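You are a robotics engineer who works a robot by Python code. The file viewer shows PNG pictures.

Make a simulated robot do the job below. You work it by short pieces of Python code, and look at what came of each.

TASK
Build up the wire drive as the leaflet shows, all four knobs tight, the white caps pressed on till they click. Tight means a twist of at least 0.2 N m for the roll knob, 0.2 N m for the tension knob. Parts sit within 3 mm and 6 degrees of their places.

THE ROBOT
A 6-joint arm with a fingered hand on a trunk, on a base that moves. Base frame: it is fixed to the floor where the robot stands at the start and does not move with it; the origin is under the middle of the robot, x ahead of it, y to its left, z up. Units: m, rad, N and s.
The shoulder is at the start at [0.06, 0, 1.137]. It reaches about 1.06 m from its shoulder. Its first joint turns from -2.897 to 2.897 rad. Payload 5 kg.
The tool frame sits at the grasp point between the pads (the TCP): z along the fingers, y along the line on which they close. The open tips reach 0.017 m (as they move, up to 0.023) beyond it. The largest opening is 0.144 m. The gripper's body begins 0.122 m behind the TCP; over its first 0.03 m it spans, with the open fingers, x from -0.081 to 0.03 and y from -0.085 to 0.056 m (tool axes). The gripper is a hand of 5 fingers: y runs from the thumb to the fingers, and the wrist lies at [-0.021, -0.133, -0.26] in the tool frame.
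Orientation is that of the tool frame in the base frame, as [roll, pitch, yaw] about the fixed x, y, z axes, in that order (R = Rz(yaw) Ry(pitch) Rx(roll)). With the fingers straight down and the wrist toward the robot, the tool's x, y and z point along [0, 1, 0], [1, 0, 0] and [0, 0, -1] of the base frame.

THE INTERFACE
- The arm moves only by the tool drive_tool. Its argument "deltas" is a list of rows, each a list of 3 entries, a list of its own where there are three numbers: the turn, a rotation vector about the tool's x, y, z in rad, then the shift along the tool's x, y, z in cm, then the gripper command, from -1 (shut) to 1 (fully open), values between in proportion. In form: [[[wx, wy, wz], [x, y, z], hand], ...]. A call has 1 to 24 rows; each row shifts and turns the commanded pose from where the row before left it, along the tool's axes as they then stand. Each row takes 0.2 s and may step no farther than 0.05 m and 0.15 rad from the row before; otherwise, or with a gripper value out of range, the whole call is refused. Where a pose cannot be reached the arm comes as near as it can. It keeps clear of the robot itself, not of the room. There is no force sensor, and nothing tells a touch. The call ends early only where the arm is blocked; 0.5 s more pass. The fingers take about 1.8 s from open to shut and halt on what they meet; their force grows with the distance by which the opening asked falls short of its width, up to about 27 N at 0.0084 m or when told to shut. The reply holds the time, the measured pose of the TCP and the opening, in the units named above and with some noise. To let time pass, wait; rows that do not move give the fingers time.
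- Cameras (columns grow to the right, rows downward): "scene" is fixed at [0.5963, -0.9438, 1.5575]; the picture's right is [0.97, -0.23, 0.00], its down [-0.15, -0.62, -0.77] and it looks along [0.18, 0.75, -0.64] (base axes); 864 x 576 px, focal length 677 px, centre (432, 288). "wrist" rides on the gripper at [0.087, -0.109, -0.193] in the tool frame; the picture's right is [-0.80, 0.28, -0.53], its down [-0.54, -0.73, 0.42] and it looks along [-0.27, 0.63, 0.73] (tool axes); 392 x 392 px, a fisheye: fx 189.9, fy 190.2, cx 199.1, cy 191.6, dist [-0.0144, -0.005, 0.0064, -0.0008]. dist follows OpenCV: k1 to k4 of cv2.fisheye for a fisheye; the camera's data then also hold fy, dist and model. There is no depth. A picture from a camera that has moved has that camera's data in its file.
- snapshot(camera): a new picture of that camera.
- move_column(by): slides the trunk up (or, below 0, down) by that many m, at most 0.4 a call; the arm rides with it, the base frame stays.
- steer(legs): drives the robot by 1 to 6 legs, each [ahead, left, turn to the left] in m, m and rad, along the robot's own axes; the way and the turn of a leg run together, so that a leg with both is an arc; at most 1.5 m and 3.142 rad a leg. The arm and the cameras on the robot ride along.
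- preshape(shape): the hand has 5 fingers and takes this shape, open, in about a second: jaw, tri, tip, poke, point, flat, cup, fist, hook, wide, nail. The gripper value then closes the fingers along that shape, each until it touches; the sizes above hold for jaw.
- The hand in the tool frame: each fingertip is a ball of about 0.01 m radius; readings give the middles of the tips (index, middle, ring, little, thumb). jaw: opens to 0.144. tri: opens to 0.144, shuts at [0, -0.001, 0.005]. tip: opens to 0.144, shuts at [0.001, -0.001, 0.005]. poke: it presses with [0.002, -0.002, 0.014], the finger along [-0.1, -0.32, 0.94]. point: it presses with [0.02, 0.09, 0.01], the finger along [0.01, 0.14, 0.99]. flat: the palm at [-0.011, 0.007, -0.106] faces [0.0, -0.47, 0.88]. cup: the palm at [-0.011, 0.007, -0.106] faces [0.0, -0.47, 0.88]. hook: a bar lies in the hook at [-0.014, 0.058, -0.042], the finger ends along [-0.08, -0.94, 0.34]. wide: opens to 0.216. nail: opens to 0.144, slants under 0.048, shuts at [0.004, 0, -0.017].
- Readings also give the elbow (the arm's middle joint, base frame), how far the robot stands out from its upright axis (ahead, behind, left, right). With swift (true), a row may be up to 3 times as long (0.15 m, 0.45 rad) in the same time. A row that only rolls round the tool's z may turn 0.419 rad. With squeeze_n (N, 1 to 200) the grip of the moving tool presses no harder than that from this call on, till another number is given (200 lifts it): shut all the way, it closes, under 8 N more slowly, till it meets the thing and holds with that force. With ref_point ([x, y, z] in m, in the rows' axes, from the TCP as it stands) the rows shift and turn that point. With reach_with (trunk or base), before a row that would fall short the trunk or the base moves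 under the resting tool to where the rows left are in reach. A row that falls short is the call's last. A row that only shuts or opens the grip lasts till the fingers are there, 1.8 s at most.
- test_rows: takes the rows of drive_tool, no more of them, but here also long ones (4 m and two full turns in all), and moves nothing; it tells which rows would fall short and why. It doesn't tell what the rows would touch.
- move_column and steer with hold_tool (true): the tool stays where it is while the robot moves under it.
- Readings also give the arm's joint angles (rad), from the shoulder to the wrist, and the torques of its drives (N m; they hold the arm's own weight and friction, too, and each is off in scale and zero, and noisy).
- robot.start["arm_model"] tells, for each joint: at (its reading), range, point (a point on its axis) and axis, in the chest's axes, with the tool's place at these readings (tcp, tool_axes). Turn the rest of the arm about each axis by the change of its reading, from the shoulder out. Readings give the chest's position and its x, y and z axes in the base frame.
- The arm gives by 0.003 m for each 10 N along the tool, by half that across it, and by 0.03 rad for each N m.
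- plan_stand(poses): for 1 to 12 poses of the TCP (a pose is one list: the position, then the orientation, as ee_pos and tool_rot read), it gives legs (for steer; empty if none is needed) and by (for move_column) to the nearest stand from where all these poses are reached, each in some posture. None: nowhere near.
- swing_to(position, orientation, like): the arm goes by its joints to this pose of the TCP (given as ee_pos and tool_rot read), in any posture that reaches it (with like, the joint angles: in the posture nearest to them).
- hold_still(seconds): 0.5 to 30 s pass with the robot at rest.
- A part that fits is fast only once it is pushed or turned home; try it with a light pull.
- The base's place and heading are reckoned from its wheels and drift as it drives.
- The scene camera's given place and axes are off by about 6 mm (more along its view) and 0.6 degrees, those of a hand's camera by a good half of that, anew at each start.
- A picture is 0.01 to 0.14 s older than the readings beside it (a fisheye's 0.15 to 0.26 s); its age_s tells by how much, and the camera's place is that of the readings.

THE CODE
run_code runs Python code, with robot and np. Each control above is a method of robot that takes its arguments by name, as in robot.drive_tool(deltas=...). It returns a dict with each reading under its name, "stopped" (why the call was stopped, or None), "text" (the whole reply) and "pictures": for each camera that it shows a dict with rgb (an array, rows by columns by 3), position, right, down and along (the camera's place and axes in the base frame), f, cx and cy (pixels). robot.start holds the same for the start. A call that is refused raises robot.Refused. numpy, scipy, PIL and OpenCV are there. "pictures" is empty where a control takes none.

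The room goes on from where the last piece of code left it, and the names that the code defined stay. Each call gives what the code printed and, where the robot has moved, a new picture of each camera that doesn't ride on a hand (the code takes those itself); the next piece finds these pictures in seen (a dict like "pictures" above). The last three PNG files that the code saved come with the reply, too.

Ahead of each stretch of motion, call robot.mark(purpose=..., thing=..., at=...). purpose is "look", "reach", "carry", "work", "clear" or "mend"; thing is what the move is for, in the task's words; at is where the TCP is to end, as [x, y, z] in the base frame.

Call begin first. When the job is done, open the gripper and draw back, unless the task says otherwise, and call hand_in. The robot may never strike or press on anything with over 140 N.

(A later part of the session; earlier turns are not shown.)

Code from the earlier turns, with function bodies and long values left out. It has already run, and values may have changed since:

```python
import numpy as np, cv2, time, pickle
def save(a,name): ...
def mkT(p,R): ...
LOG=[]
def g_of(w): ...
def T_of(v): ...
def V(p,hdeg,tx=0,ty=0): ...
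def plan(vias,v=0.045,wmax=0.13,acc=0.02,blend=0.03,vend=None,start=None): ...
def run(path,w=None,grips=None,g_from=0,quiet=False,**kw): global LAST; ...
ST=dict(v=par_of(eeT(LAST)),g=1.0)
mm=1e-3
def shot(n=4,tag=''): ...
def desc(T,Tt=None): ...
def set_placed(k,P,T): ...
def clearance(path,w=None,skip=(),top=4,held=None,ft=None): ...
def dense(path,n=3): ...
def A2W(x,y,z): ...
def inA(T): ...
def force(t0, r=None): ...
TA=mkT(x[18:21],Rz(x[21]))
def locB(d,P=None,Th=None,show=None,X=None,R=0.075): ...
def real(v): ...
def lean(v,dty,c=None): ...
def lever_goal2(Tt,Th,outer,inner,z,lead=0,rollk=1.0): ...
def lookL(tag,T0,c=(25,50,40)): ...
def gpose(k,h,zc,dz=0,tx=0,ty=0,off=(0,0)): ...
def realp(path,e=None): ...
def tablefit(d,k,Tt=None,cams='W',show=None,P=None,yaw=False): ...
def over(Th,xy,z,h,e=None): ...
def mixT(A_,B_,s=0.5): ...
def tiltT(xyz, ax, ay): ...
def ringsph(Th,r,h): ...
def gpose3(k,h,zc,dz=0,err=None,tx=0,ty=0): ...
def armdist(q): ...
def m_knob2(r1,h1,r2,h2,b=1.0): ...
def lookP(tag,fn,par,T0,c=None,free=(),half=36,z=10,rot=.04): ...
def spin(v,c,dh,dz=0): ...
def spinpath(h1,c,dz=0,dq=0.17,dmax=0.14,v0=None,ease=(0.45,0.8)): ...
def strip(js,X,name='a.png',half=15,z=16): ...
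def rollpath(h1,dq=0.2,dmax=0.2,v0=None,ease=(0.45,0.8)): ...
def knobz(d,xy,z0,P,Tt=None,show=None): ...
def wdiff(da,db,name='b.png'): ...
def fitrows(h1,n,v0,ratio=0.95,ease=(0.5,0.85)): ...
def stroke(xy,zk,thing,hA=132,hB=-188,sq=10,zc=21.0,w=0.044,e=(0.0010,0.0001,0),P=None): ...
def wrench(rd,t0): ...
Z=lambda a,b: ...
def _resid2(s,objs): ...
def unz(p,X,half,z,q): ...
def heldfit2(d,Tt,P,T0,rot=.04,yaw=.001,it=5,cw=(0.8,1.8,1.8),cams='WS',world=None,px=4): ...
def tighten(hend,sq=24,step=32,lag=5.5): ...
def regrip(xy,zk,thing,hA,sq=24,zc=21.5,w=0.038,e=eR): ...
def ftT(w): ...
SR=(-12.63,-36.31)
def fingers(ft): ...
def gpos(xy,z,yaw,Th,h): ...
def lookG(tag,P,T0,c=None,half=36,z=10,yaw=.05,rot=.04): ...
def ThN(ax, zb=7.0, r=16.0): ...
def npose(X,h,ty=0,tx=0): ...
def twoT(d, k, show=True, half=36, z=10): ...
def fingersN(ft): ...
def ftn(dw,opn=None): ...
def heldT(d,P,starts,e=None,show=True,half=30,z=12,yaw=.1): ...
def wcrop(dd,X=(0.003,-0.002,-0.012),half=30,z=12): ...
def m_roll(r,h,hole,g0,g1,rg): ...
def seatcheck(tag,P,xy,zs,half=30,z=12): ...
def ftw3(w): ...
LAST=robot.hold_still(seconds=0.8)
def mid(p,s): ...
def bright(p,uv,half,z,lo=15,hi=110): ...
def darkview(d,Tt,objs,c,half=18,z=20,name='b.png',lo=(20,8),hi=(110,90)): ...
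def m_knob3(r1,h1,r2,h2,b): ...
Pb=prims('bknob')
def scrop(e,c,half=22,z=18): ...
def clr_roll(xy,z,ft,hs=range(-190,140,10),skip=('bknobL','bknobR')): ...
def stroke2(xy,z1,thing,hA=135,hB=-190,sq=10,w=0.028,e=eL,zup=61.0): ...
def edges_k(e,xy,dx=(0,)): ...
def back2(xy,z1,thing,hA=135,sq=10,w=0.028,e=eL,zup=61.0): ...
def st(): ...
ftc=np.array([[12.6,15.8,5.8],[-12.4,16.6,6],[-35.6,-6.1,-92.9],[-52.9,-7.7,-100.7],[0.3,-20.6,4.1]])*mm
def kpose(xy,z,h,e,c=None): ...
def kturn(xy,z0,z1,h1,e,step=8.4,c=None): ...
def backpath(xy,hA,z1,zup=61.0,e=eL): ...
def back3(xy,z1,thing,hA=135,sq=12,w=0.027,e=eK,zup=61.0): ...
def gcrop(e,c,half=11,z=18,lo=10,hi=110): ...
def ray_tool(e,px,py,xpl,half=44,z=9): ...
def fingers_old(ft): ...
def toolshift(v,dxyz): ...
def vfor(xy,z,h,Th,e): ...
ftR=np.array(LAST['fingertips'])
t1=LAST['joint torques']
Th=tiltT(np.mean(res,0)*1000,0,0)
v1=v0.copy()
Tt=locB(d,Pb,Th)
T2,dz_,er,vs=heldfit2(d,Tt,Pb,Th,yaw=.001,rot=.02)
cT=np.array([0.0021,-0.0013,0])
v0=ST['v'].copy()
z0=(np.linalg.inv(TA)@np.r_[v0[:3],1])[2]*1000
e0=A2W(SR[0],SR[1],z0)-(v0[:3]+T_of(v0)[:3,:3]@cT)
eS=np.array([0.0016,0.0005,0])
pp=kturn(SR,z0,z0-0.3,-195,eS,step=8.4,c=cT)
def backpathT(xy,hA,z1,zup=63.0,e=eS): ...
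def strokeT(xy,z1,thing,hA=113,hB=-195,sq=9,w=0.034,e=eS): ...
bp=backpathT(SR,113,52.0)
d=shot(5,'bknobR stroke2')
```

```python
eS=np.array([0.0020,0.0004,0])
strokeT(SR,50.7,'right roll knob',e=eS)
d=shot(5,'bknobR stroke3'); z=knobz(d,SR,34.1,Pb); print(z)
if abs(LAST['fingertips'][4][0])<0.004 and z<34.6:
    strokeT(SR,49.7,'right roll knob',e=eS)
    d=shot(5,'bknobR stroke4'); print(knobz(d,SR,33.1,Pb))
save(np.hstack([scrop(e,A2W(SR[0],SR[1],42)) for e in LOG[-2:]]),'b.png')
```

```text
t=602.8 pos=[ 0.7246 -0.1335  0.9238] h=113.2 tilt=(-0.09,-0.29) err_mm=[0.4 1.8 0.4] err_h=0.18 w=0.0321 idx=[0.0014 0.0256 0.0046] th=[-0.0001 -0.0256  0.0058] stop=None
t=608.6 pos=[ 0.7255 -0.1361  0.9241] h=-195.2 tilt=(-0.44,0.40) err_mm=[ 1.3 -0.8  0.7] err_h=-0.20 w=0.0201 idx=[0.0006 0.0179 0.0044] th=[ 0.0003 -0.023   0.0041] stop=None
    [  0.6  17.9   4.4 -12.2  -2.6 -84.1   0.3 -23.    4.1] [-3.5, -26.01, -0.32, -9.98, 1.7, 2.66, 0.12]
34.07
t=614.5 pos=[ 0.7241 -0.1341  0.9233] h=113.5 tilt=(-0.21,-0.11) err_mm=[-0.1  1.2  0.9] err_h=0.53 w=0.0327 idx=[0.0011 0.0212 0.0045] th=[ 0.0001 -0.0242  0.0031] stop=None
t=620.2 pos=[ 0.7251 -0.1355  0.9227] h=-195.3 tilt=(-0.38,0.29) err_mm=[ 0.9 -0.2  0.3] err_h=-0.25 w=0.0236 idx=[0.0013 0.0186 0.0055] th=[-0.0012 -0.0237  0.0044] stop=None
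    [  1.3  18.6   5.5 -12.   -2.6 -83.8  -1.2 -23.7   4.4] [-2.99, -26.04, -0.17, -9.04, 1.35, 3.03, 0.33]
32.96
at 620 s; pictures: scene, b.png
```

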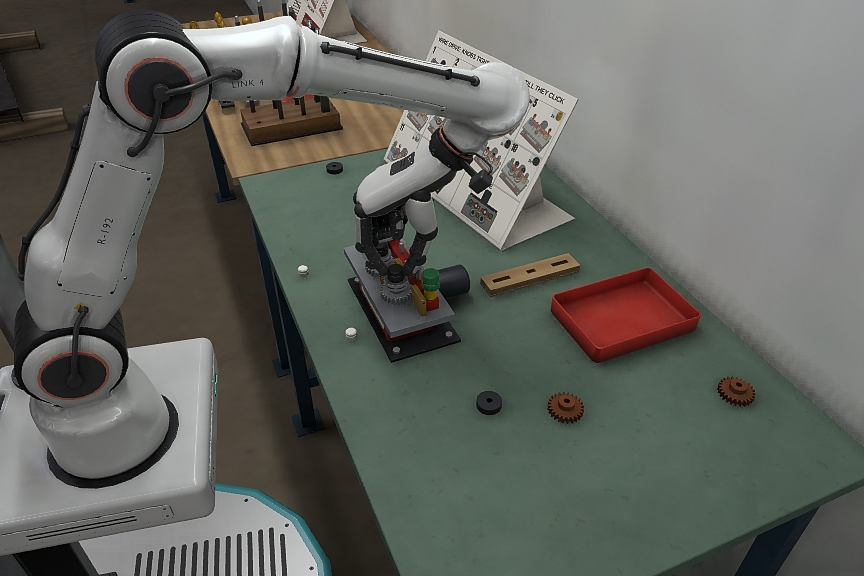

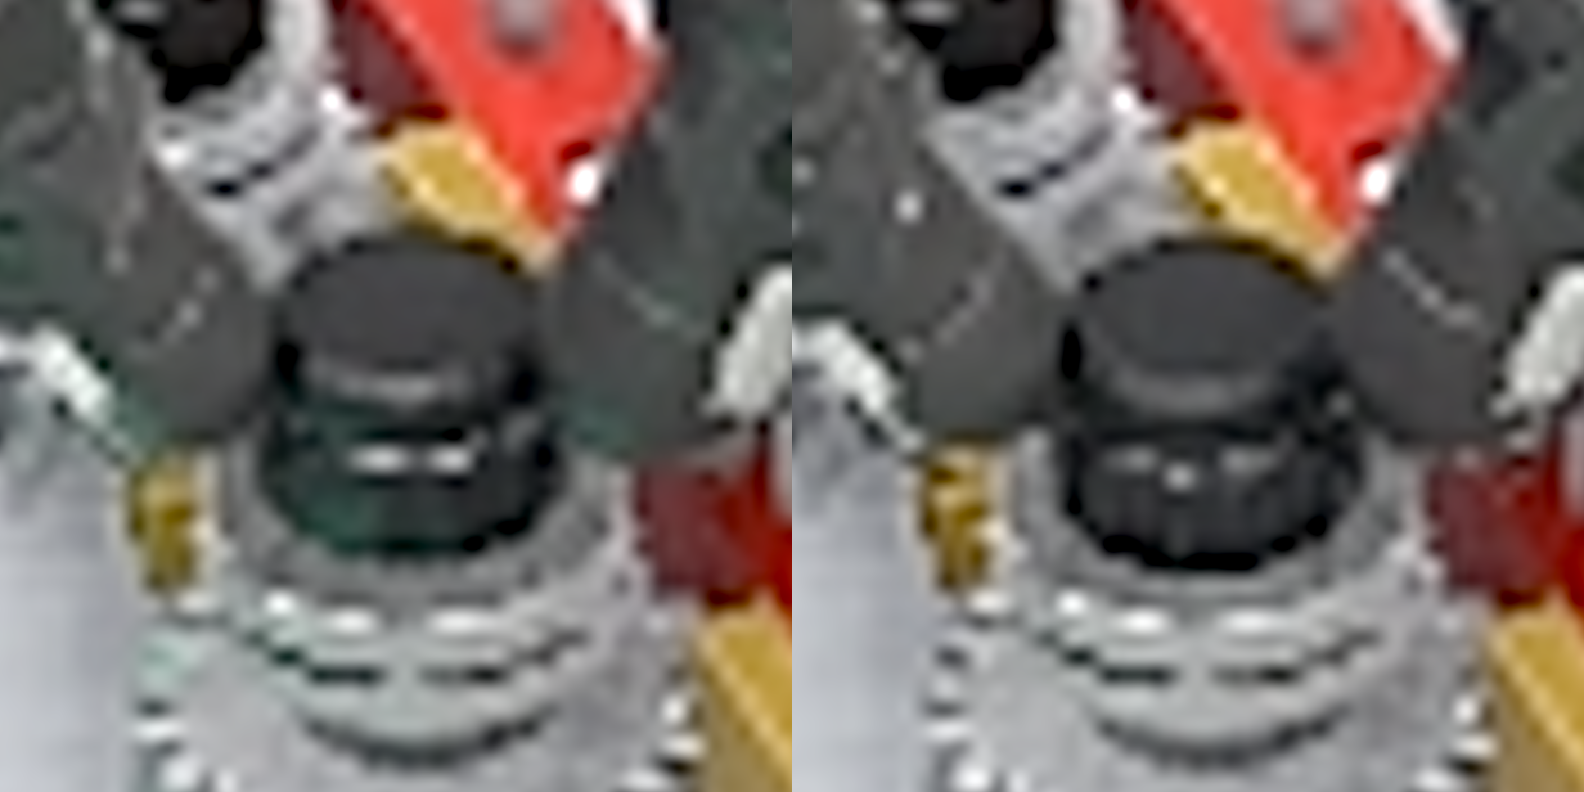

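```python
bp=backpathT(SR,113,48.9,63.0,eS); robot.mark(purpose='reach',thing='right roll knob',at=bp[-1][:3].tolist())
run(bp,grips=[g_of(0.034)]*(len(bp)-1)+[g_of(0.030)],squeeze_n=10)
robot.mark(purpose='work',thing='right roll knob',at=bp[-1][:3].tolist())
run([ST['v'].copy()]+fitrows(-140,19,ST['v'].copy()),w=0,squeeze_n=10); st()
d=shot(5,'bknobR stroke5a'); print(knobz(d,SR,32.1,Pb))
save(np.hstack([scrop(e,A2W(SR[0],SR[1],42)) for e in LOG[-2:]]),'b.png')
```

```text
t=626.1 pos=[ 0.7253 -0.1357  0.9218] h=113.2 tilt=(-0.26,-0.11) err_mm=[ 1.1 -0.4  0.2] err_h=0.24 w=0.0290 idx=[-0.0001  0.0247  0.0061] th=[ 0.0004 -0.0263  0.0037] stop=None
t=631.0 pos=[ 0.7247 -0.1352  0.9205] h=-140.2 tilt=(-0.09,0.11) err_mm=[ 0.5  0.1 -1.1] err_h=-0.19 w=0.0198 idx=[0.0007 0.0199 0.0066] th=[-0.0001 -0.0217  0.0043] stop=None
    [  0.7  19.9   6.6 -11.8  -2.6 -84.5  -0.1 -21.7   4.3] [-3.87, -25.63, -0.21, -9.35, 0.56, 2.07, 0.01]
32.08
at 631 s; pictures: scene, b.png
```

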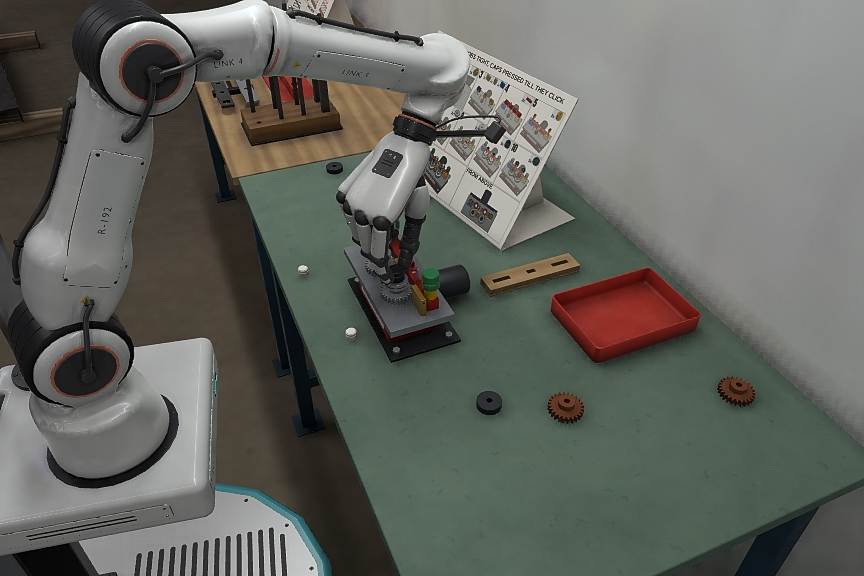

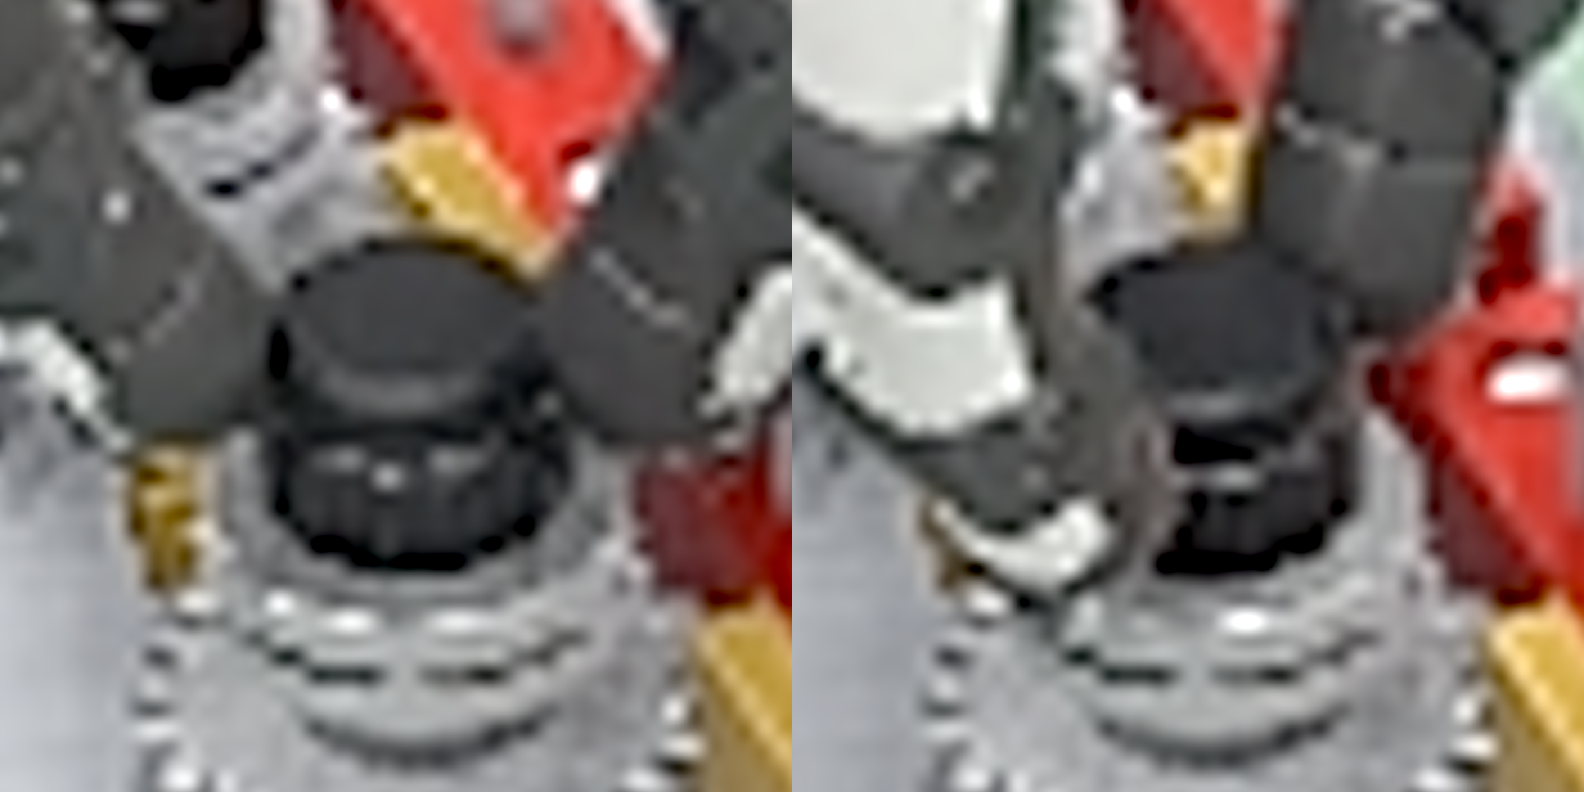

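```python
run(rollpath(-196,0.2,0.19,ease=(0.7,)),w=0,squeeze_n=15); st()
d=shot(5,'bknobR stroke5b'); print(knobz(d,SR,31.9,Pb))
save(np.hstack([scrop(e,A2W(SR[0],SR[1],42)) for e in (LOG[-3],LOG[-1])]),'b.png')
```

```text
t=632.5 pos=[ 0.7244 -0.1347  0.9205] h=-195.9 tilt=(-0.03,0.17) err_mm=[ 0.2  0.6 -1.1] err_h=0.06 w=0.0187 idx=[0.0015 0.0185 0.0064] th=[-0.0013 -0.0221  0.004 ] stop=None
    [  1.5  18.5   6.4 -11.8  -2.6 -84.5  -1.3 -22.1   4. ] [-2.83, -26.04, -0.22, -10.43, 1.32, 2.33, 0.23]
31.92
at 633 s; pictures: scene, b.png
```

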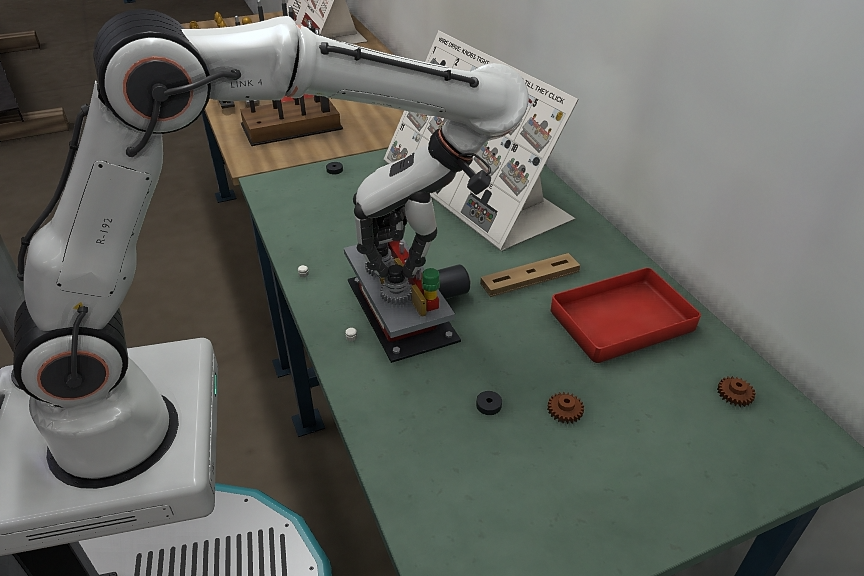

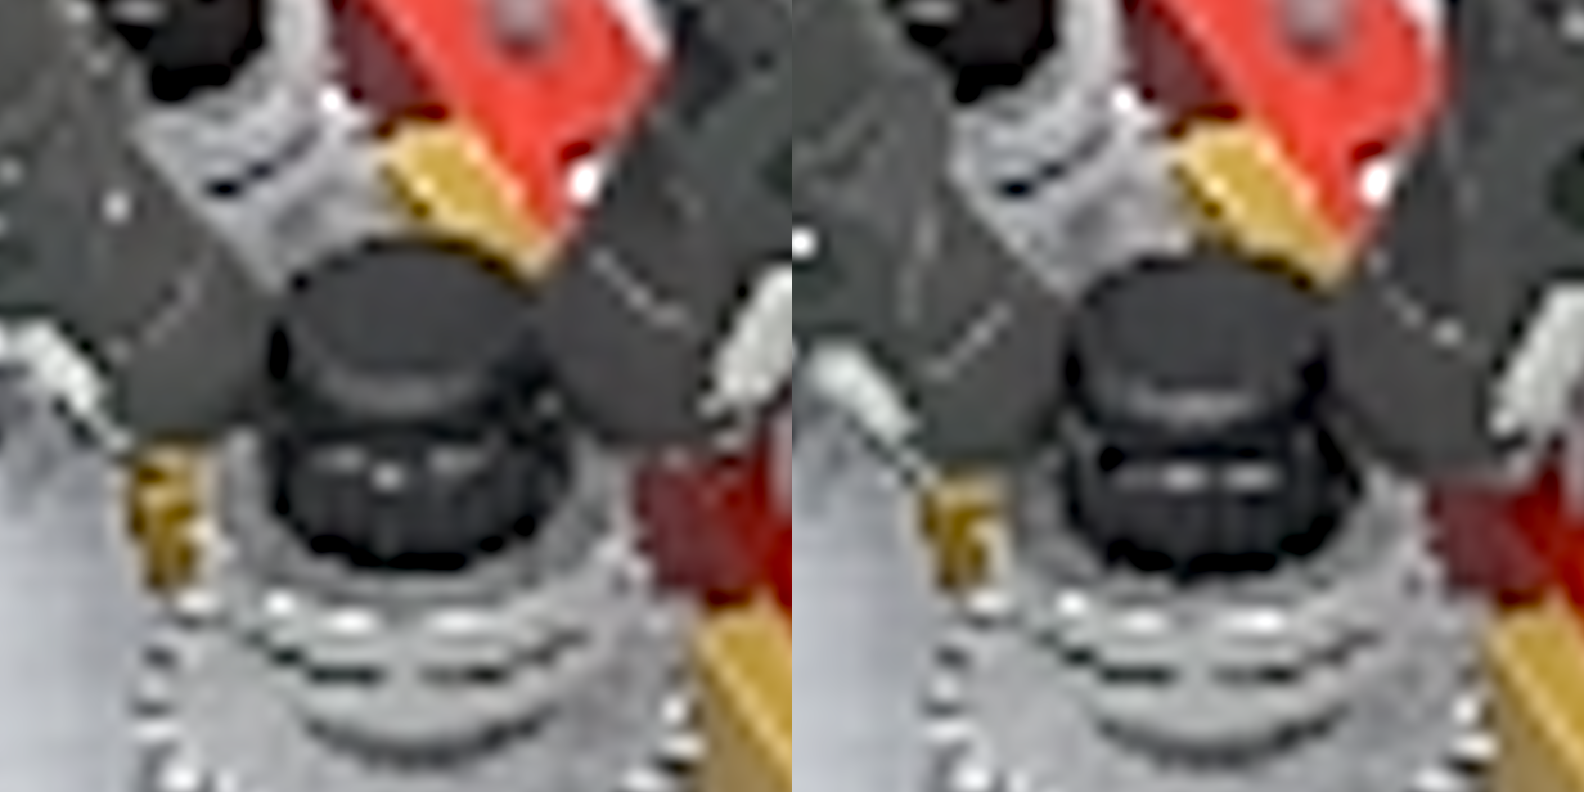

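```python
for h in (-75,-80,-85,-90,-100,-150,-170,-185,-195):
    print(h,clearance([kpose(SR,48.6,h,(0,0,0))],ft=ftw3(0.027),skip=('bknobR',),top=2),clearance([kpose(SR,48.6,h,(0,0,0))],ft=ftc,skip=('bknobR',),top=1))
v0=ST['v'].copy(); v1=v0.copy(); v1[2]+=0.012; v1[3]+=np.radians(8)
vt=V(A2W(SR[0],SR[1],96)-eS,-88)
path=[v0]+plan([v1,V(A2W(SR[0],SR[1],80)-eS,-150),vt],blend=0.008,wmax=0.145)
print(len(path),clearance(realp(dense(path),eS),ft=ftT(0.034),skip=('bknobR',),top=3)); print(clearance([vt],ft=ftw3(0.144),skip=('bknobR',),top=2))
```

```text
-75 [('gknobRk2', -0.4, 'F_ik', 0), ('gknobRk3', 0.3, 'F_ik', 0)] [('rollRru', 3.1, 'F_tn', 0)]
-80 [('gknobRk2', 1.8, 'F_ik', 0), ('gknobRk3', 2.5, 'F_ik', 0)] [('rollRru', 3.1, 'F_tn', 0)]
-85 [('gknobRk2', 4.4, 'F_ik', 0), ('gknobRk3', 5.1, 'F_ik', 0)] [('rollRru', 3.1, 'F_tn', 0)]
-90 [('rollRru', 5.4, 'F_t0', 0), ('wideg', 6.2, 'F_i0', 0)] [('rollRru', 3.1, 'F_tn', 0)]
-100 [('rollRru', 5.4, 'F_t0', 0), ('smallg', 5.5, 'F_tn', 0)] [('rollRru', 3.1, 'F_tn', 0)]
-150 [('_levRlpin', 5.3, 'F_t0', 0), ('rollRru', 5.4, 'F_t0', 0)] [('rollRru', 3.1, 'F_tn', 0)]
-170 [('_levRlpin', 1.2, 'F_tn', 0), ('rollRru', 5.4, 'F_t0', 0)] [('rollRru', 3.1, 'F_tn', 0)]
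-185 [('_levRlpin', 2.9, 'F_t0', 0), ('rollRru', 5.4, 'F_t0', 0)] [('rollRru', 3.1, 'F_tn', 0)]
-195 [('rollRru', 5.4, 'F_t0', 0), ('_levRlpin', 5.6, 'F_t0', 0)] [('rollRru', 3.1, 'F_tn', 0)]
16 [('gknobRk2', 5.8, 'F_t2', 0), ('gknobRk3', 6.0, 'F_t2', 0), ('rollRru', 6.1, 'F_i0', 0)]
[('bknobLk3', 31.2, 'F_tn', 0), ('bknobLk2', 32.1, 'F_tn', 0)]
at 633 s; pictures: none, as the robot has not moved
```

```python
vt=V(A2W(SR[0],SR[1],88)-eS,-86)
path=[v0]+plan([v1,V(A2W(SR[0],SR[1],76)-eS,-150),vt],blend=0.008,wmax=0.145)
robot.mark(purpose='reach',thing='right roll knob',at=A2W(SR[0],SR[1],48.8).tolist())
run(path,w=0.034)
r=robot.preshape(shape='tri'); ST['g']=1.0; LAST.update({k:r[k] for k in r if k not in('pictures',)})
eS=np.array([0.0012,0.0003,0])
zs=[88,87.5,86.5,85,82,78,73,66,58,52,48.9]; pp=[kpose(SR,z,-86,eS) for z in zs]
for k,x in enumerate(pp): print(zs[k],clearance([x],ft=ftw3(max(0.027,0.144-0.014*k)),skip=(),top=1)[0][:3],end=' | ')
run(pp,w=0.027,squeeze_n=20); st()
d=shot(5,'around bknobR tri'); TKR=TA@mkT([SR[0]*mm,SR[1]*mm,0.0319],np.eye(3)); Tt=locB(d,Pb,np.linalg.inv(T_of(d['cmd']))@TKR); print('knob in tool',(np.linalg.inv(Tt)@TKR)[:3,3]*1000)
save(wcrop(d),'b.png')
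```

```text
t=637.2 pos=[ 0.7241 -0.1345  0.961 ] h=-85.6 tilt=(0.09,-0.17) err_mm=[-0.1  0.8  0.3] err_h=0.35 w=0.0337 idx=[-0.0004  0.0285  0.0054] th=[-0.0009 -0.0294  0.0044] stop=None
88 ('bknobLk3', 23.2, 'F_tn') | 87.5 ('bknobLk3', 22.2, 'F_tn') | 86.5 ('bknobLk3', 21.2, 'F_tn') | 85 ('bknobLk3', 19.7, 'F_tn') | 82 ('bknobLk3', 16.9, 'F_tn') | 78 ('gknobRk2', 13.8, 'F_i0') | 73 ('gknobRk2', 12.0, 'F_i0') | 66 ('gknobRk2', 12.3, 'F_i0') | 58 ('gknobRk2', 8.2, 'F_ik') | 52 ('gknobRk2', 6.5, 'F_ik') | 48.9 ('rollRru', 5.6, 'F_t0') | t=642.4 pos=[ 0.7231 -0.1335  0.9205] h=-86.0 tilt=(-0.03,-0.11) err_mm=[-0.8  1.5 -1.1] err_h=0.01 w=0.0269 idx=[0.0121 0.0228 0.0061] th=[-0.0001 -0.0251  0.0037] stop=None
    [ 12.1  22.8   6.1 -11.9  24.8   6.3  -0.1 -25.1   3.7] [-2.65, -20.52, -0.19, -10.84, -2.27, 0.26, 0.31]
vs cmd (mm,mrad): vis [-1.4 -0.6 -0.2  4.   0.7 -0.7] ee [-0.8  1.5 -1.1  0.2 -0.6 -2. ] cam [-1.8  2.6 -0.3  1.3 -0.6 -3.7]
inner shift [-0.09  0.08] tool moves by [-0.02 -0.1   0.06] n 5209
knob in tool [ 3.7334 -0.443  16.8493]
at 642 s; pictures: scene, b.png
```

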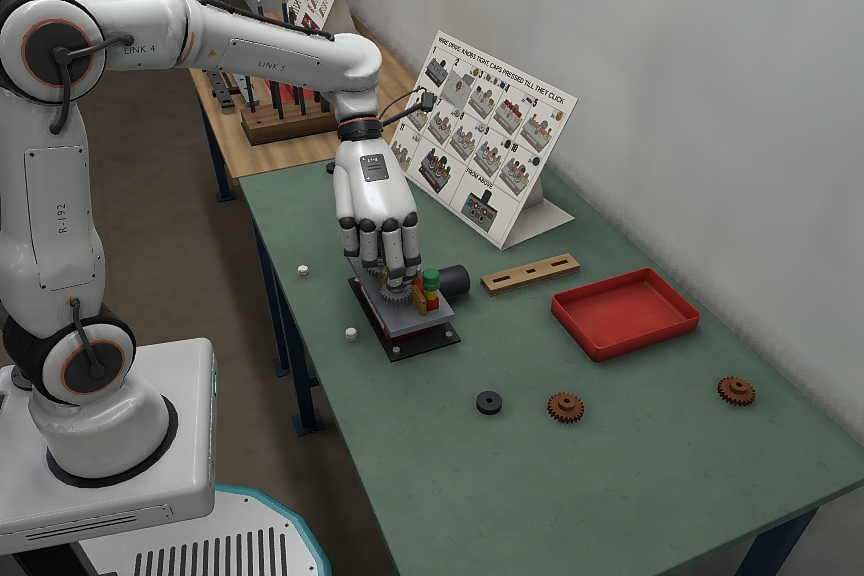

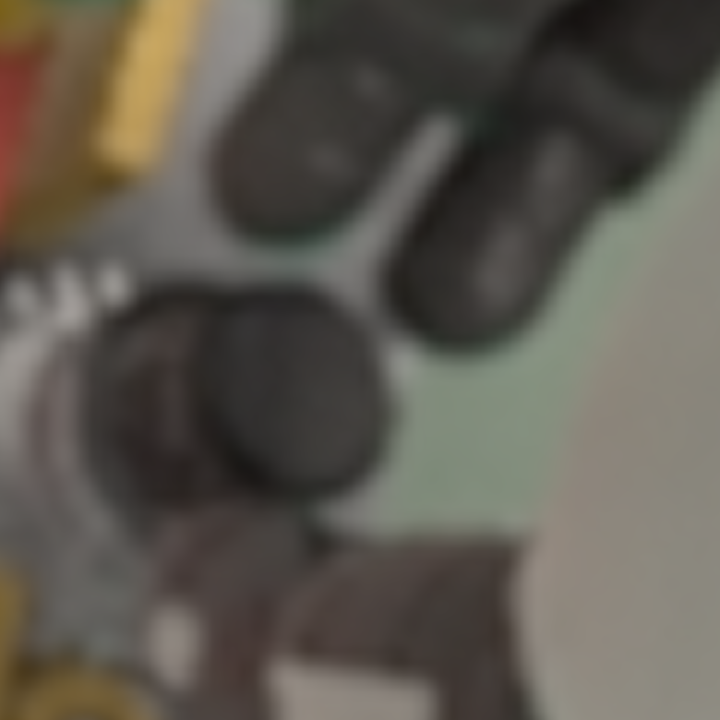

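```python
eS=np.array([0.0006,0.0003,0])
robot.mark(purpose='work',thing='right roll knob',at=ST['v'][:3].tolist())
vb=kpose(SR,48.9,-86,eS)
run([vb]*3+kturn(SR,48.9,48.6,-150,eS,step=7.5),w=0,squeeze_n=21); st()
d=shot(5,'bknobR t1'); save(np.hstack([wcrop(d),cv2.resize(scrop(d,A2W(SR[0],SR[1],42)),(720,720))]),'b.png')
```

```text
t=645.7 pos=[ 0.7263 -0.1335  0.9221] h=-149.6 tilt=(0.03,0.23) err_mm=[1.  0.7 0.8] err_h=0.36 w=0.0135 idx=[0.0127 0.0151 0.0062] th=[-0.0025 -0.0196  0.0042] stop=None
    [ 12.7  15.1   6.2 -11.3  15.    4.9  -2.5 -19.6   4.2] [-2.21, -25.63, -0.37, -9.62, -0.27, 1.35, 0.25]
at 646 s; pictures: scene, b.png
```

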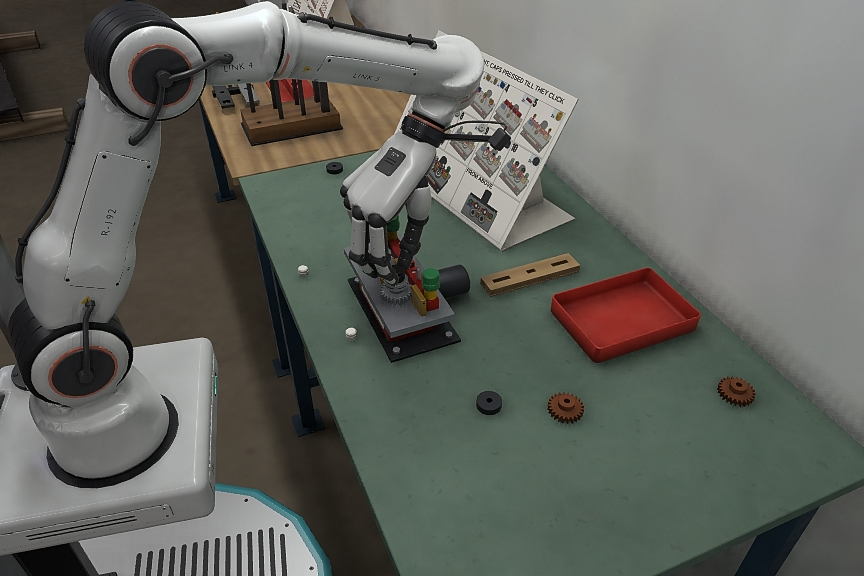

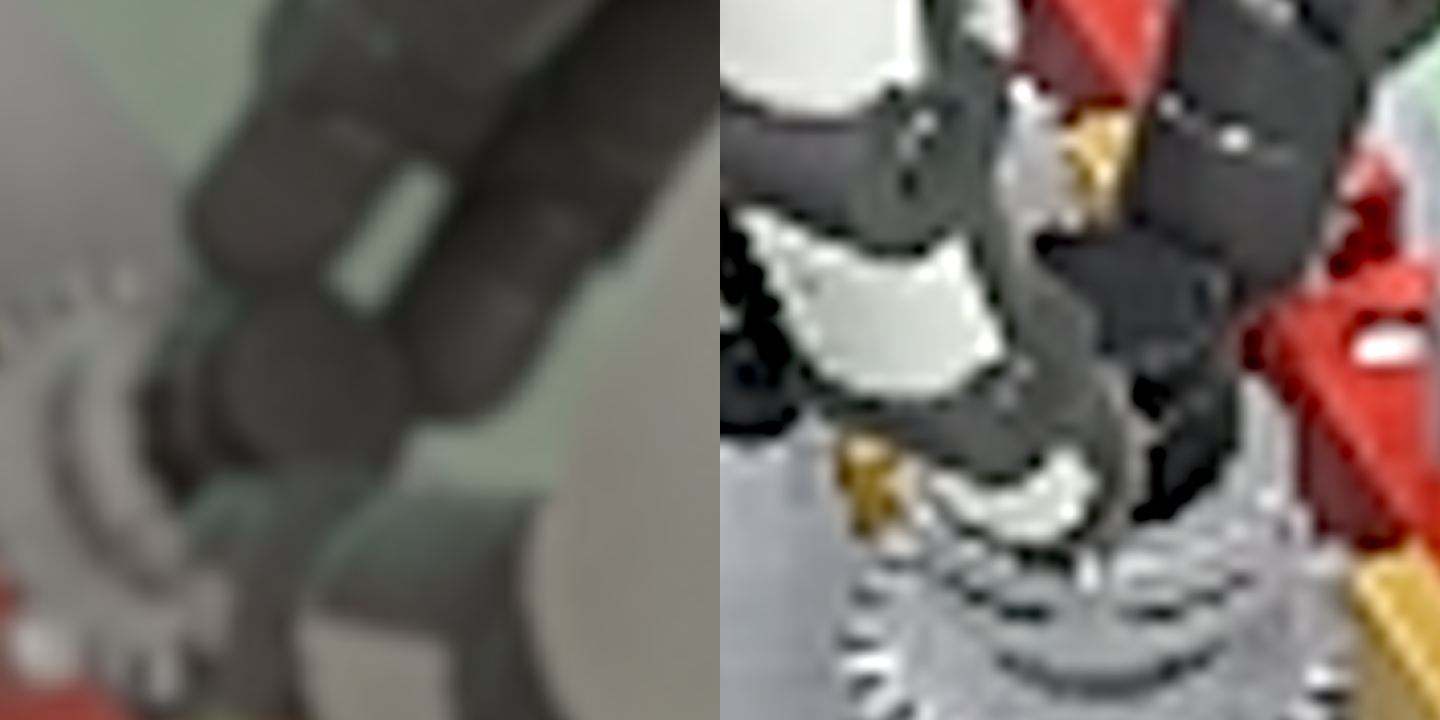

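```python
run(kturn(SR,48.6,48.5,-180,eS,step=7.0),w=0,squeeze_n=22); st()
d=shot(5,'bknobR t2'); save(np.hstack([wcrop(d),cv2.resize(scrop(d,A2W(SR[0],SR[1],42)),(720,720))]),'b.png')
```

```text
t=647.4 pos=[ 0.7266 -0.133   0.9226] h=-179.6 tilt=(-0.09,0.17) err_mm=[0.7 1.2 1.4] err_h=0.45 w=0.0142 idx=[0.0131 0.0158 0.0048] th=[-0.0042 -0.0194  0.004 ] stop=None
    [ 13.1  15.8   4.8 -11.3  15.    4.9  -4.2 -19.4   4. ] [-3.12, -26.17, -0.17, -8.69, 0.79, 2.69, 0.53]
at 647 s; pictures: scene, b.png
```

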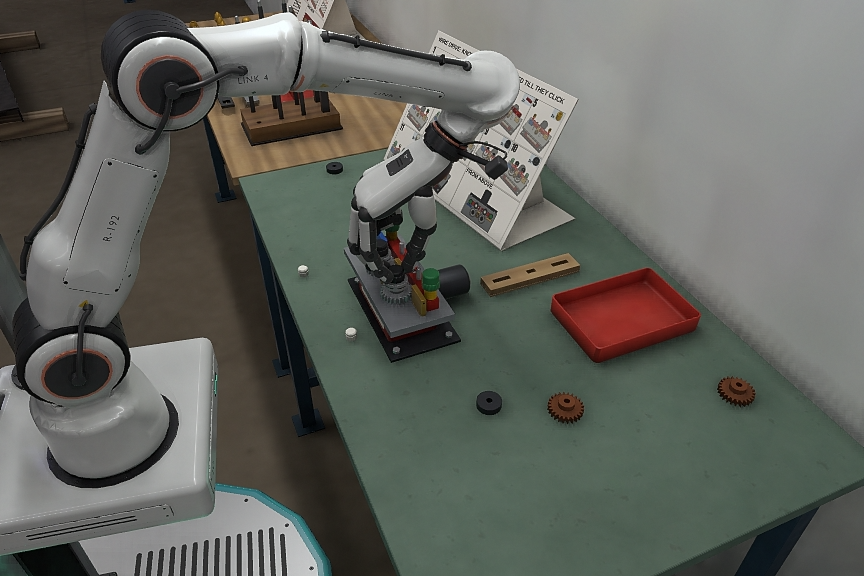

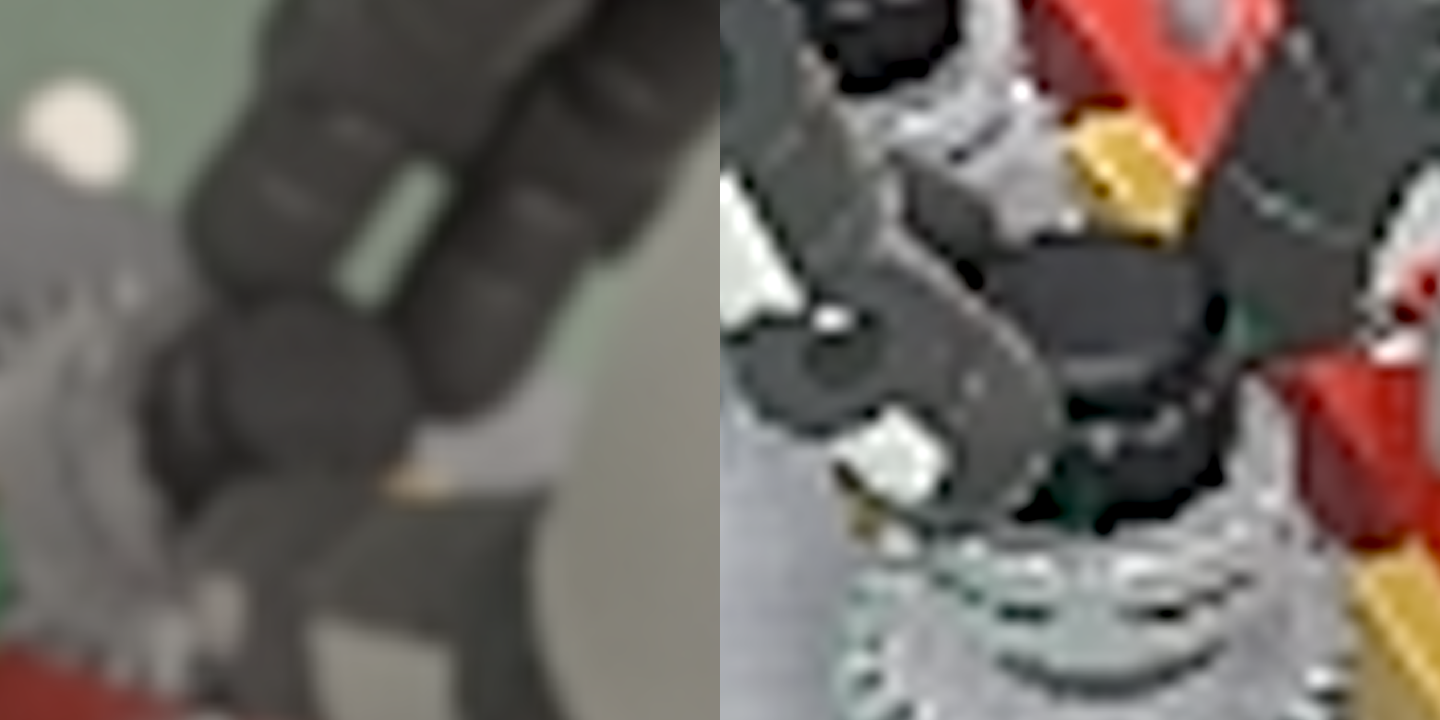

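```python
run(kturn(SR,48.5,48.4,-198,eS,step=6.0),w=0,squeeze_n=23); st()
rdA=dict(LAST); print(rdA['tool_rot'])
d=shot(7,'bknobR t3'); print(knobz(d,SR,31.6,Pb)); save(np.hstack([scrop(e,A2W(SR[0],SR[1],40),half=14,z=18) for e in (LOG[-5],LOG[-2],d)]),'b.png'); print([e['tag'] for e in LOG[-5:]])
```

```text
t=648.6 pos=[ 0.7281 -0.134   0.9228] h=-197.3 tilt=(-0.38,0.29) err_mm=[1.9 0.4 1.7] err_h=0.69 w=0.0141 idx=[0.0131 0.0158 0.0048] th=[-0.0042 -0.0194  0.004 ] stop=None
    [ 13.1  15.8   4.8 -11.3  15.    4.9  -4.2 -19.4   4. ] [-3.27, -25.34, -0.31, -10.21, 1.93, 2.73, 0.44]
[3.135, -0.005, -1.873]
31.65
['bknobR stroke5b', 'around bknobR tri', 'bknobR t1', 'bknobR t2', 'bknobR t3']
at 649 s; pictures: scene, b.png
```

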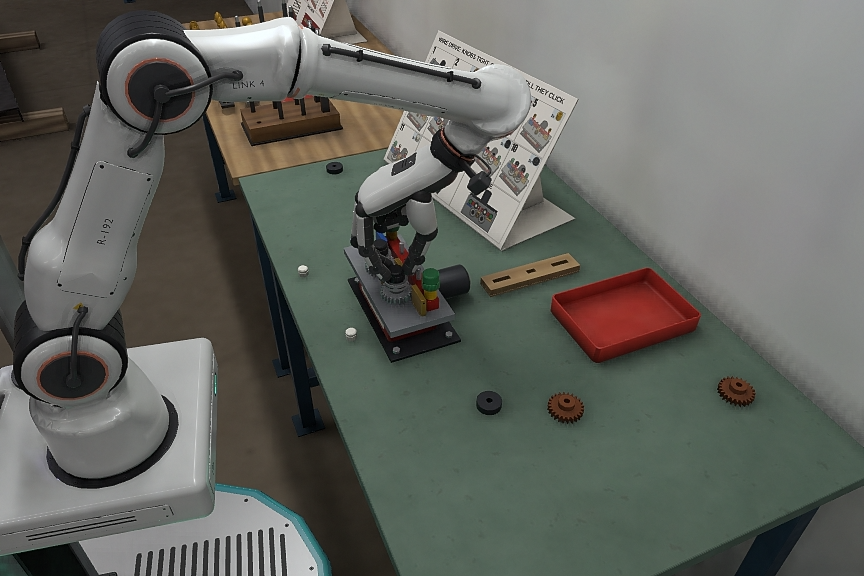

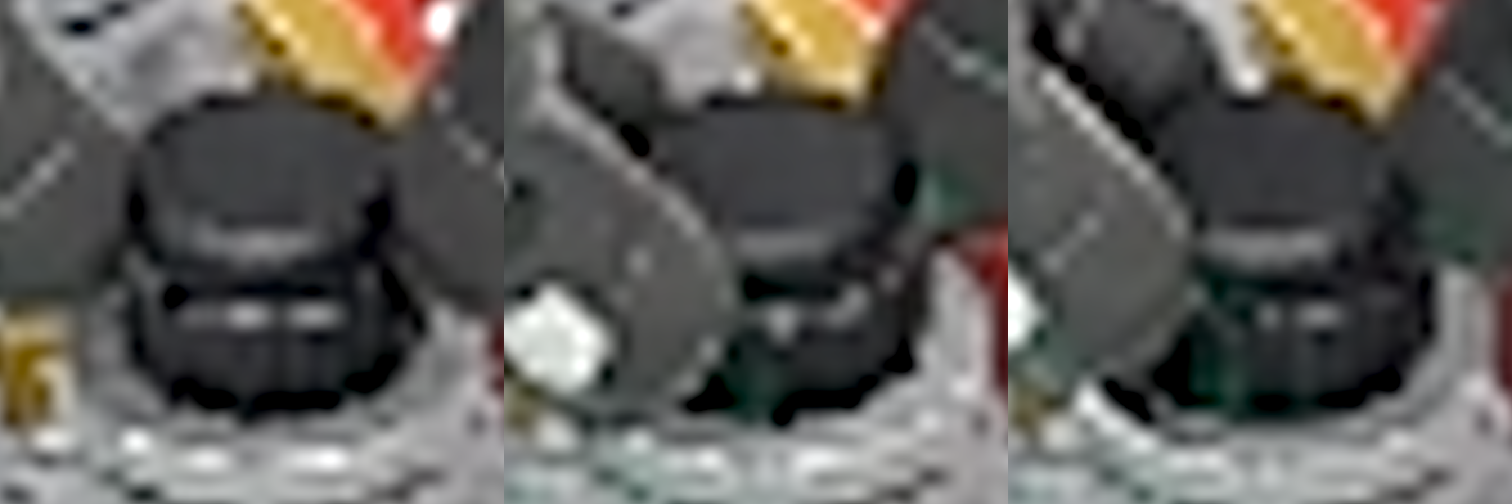

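```python
run([ST['v'].copy()],w=0.026); st(); print(LAST['tool_rot'])
print(np.round(wrench(rdA,LAST['joint torques']),2))
dR0=shot(9,'bknobR open198'); print(knobz(dR0,SR,31.6,Pb))
```

```text
t=650.1 pos=[ 0.7271 -0.1332  0.9225] h=-197.9 tilt=(-0.32,0.06) err_mm=[0.9 1.2 1.4] err_h=0.05 w=0.0270 idx=[0.0131 0.0227 0.005 ] th=[-0.0009 -0.0242  0.0036] stop=None
    [ 13.1  22.7   5.  -12.1  23.3   5.1  -0.9 -24.2   3.6] [-2.29, -25.62, -0.27, -10.58, 0.74, 2.09, 0.24]
[3.136, -0.001, -1.884]
[ 2.49 -2.52 -1.33 -0.28  0.26 -0.57]
31.65
at 650 s; pictures: scene
```

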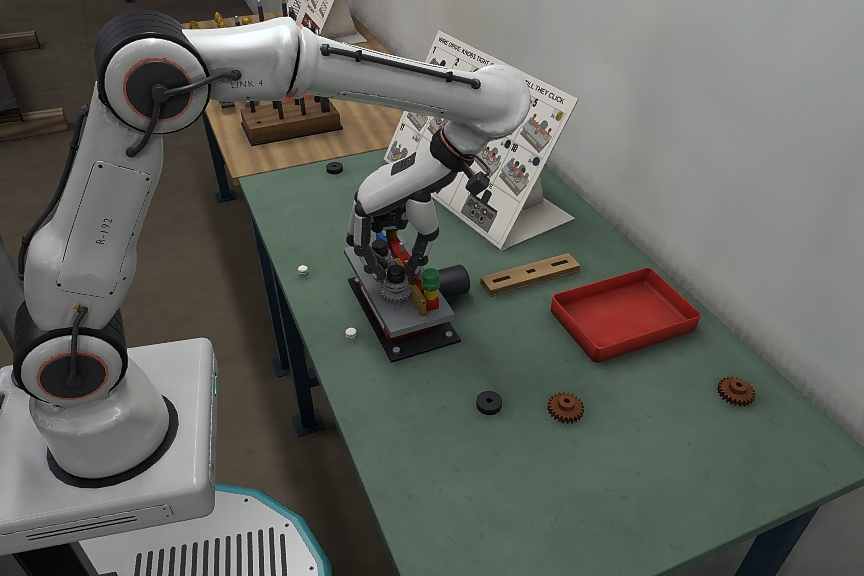

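```python
v0=ST['v'].copy()
pp=[kpose(SR,z,h,eS) for z,h in ((51.5,-193),(54,-185),(55,-176.5),(55,-168),(54,-159.5),(51.5,-151.5),(48.6,-146))]
print(clearance(realp(dense(pp),eS),ft=ftw3(0.026),skip=('bknobR',),top=2))
robot.mark(purpose='reach',thing='right roll knob',at=pp[-1][:3].tolist())
run(pp,w=0.026,squeeze_n=23)
robot.mark(purpose='work',thing='right roll knob',at=pp[-1][:3].tolist())
run([ST['v'].copy()]*3+kturn(SR,48.6,48.3,-185,eS,step=6.5),w=0,squeeze_n=23); st()
d=shot(7,'bknobR t4'); save(np.hstack([scrop(e,A2W(SR[0],SR[1],40),half=14,z=18) for e in (dR0,d)]),'b.png')
```

```text
[('rollRru', 5.0, 'F_t0', 0), ('_levRlpin', 5.4, 'F_tn', 11)]
t=651.9 pos=[ 0.7256 -0.1324  0.9245] h=-145.6 tilt=(0.21,-0.29) err_mm=[0.3 1.8 3.2] err_h=0.42 w=0.0273 idx=[0.013  0.0225 0.0048] th=[-0.0009 -0.0242  0.0036] stop=None
t=654.6 pos=[ 0.7262 -0.1307  0.921 ] h=-184.1 tilt=(-0.32,0.00) err_mm=[0.2 3.6 0. ] err_h=0.86 w=0.0160 idx=[0.0115 0.0173 0.0047] th=[-0.0057 -0.0191  0.0026] stop=None
    [ 11.5  17.3   4.7 -12.1  14.3   4.6  -5.7 -19.1   2.6] [-1.4, -26.38, -0.23, -8.95, 0.39, 2.32, 0.58]
at 655 s; pictures: scene, b.png
```

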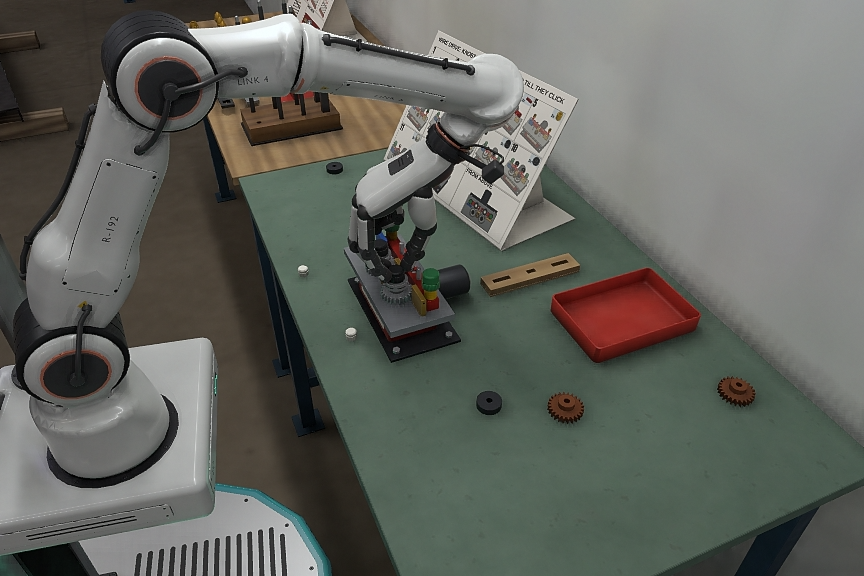

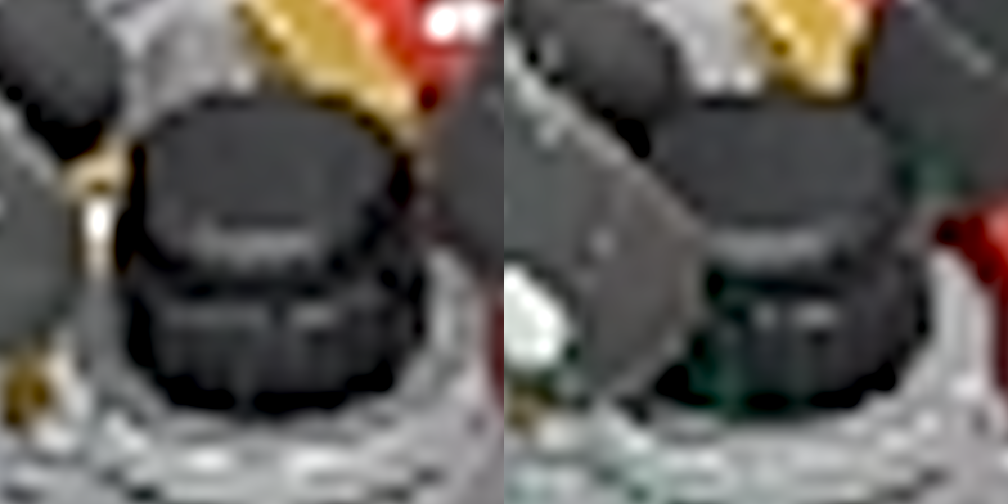

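```python
run(kturn(SR,48.3,48.3,-196,eS,step=6.0),w=0,squeeze_n=23); st(); rdA=dict(LAST); print(rdA['tool_rot'])
robot.mark(purpose='clear',thing='right roll knob',at=ST['v'][:3].tolist())
run([ST['v'].copy()],w=0.026); st(); print(LAST['tool_rot']); print(np.round(wrench(rdA,LAST['joint torques']),2))
dR1=shot(9,'bknobR open196'); print(knobz(dR1,SR,31.6,Pb)); save(np.hstack([scrop(e,A2W(SR[0],SR[1],40),half=14,z=18) for e in (dR0,dR1)]),'b.png')
set_placed('bknobR',Pb,mkT([SR[0]*mm,SR[1]*mm,0.0317],np.eye(3)))
```

```text
t=655.6 pos=[ 0.7279 -0.1298  0.9218] h=-195.4 tilt=(-0.38,0.17) err_mm=[1.8 4.6 0.8] err_h=0.58 w=0.0153 idx=[0.0123 0.0173 0.0051] th=[-0.0053 -0.0178  0.0034] stop=None
    [ 12.3  17.3   5.1 -12.2  10.3   2.5  -5.3 -17.8   3.4] [1.58, -26.23, -0.28, -7.65, -1.41, 2.28, 1.09]
[3.135, -0.003, -1.84]
t=656.8 pos=[ 0.7272 -0.1329  0.9235] h=-195.9 tilt=(-0.15,0.23) err_mm=[1.1 1.5 2.5] err_h=0.12 w=0.0260 idx=[0.013  0.0223 0.0054] th=[-0.0042 -0.0246  0.0029] stop=None
    [ 13.   22.3   5.4 -11.9  16.9   3.1  -4.2 -24.6   2.9] [-2.04, -26.08, -0.22, -10.3, 0.38, 1.9, 0.29]
[3.139, -0.004, -1.848]
[-10.83  -4.48   0.12  -0.36   0.55  -0.64]
31.49
at 657 s; pictures: scene, b.png
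```

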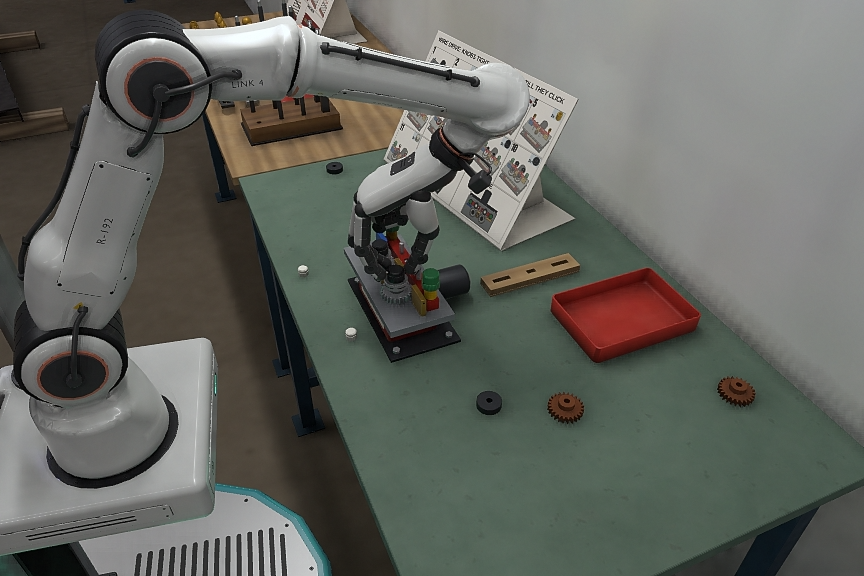

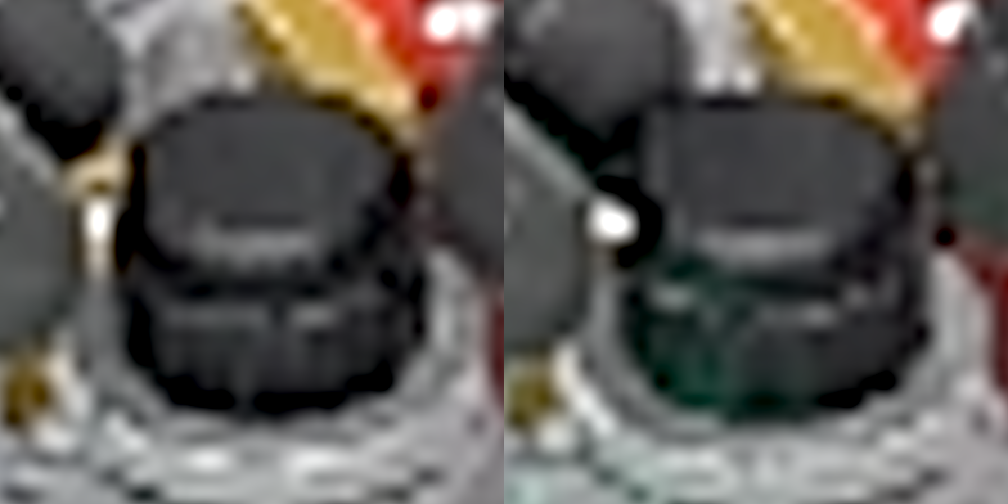

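```python
d=shot(5,'bknobR open196b'); print(d['rd']['time_s'],d['rd']['width'],np.array(d['rd']['fingertips'])[[0,1,4]]*1000, d['rd']['ee_pos'])
save(np.hstack([wcrop(dR0),wcrop(d)]),'b.png')
Tt=locB(d,Pb,np.linalg.inv(T_of(d['cmd']))@TKR); print('knob in tool',(np.linalg.inv(Tt)@TKR)[:3,3]*1000)
for h in (-195,-180,-165,-150,-135,-120,-105,-90): print(h,clearance([V(A2W(25.23,83.43,62.6),h)],ft=ftw3(0.036),skip=('gknobL',),top=2))
```

```text
656.8 0.026 [[ 13.   22.3   5.4]
 [-11.9  16.9   3.1]
 [ -4.2 -24.6   2.9]] [0.7272, -0.1329, 0.9235]
vs cmd (mm,mrad): vis [-0.9  1.6  1.   2.  -0.7 -0.8] ee [ 1.1  1.5  2.5  2.  -2.6  4. ] cam [ 0.5  1.9  2.   1.7 -5.2  2.2]
inner shift [ 0.06 -0.27] tool moves by [ 0.26  0.01 -0.1 ] n 2798
knob in tool [ 1.9785 -1.2296 17.343 ]
-195 [('gknobLk2', 6.6, 'F_t0', 0), ('gknobLk3', 7.7, 'F_t0', 0)]
-180 [('gknobLk2', 6.6, 'F_t0', 0), ('gknobLk3', 7.7, 'F_t0', 0)]
-165 [('gknobLk2', 6.6, 'F_t0', 0), ('gknobLk3', 7.7, 'F_t0', 0)]
-150 [('gknobLk2', 6.6, 'F_t0', 0), ('gknobLk3', 7.7, 'F_t0', 0)]
-135 [('gknobLk2', 6.6, 'F_t0', 0), ('gknobLk3', 7.7, 'F_t0', 0)]
-120 [('gknobLk2', 6.6, 'F_t0', 0), ('gknobLk3', 7.7, 'F_t0', 0)]
-105 [('gknobLk2', 6.6, 'F_t0', 0), ('gknobLk3', 7.7, 'F_t0', 0)]
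-90 [('gknobLk2', 6.6, 'F_t0', 0), ('gknobLk3', 7.7, 'F_t0', 0)]
at 657 s; pictures: b.png
```

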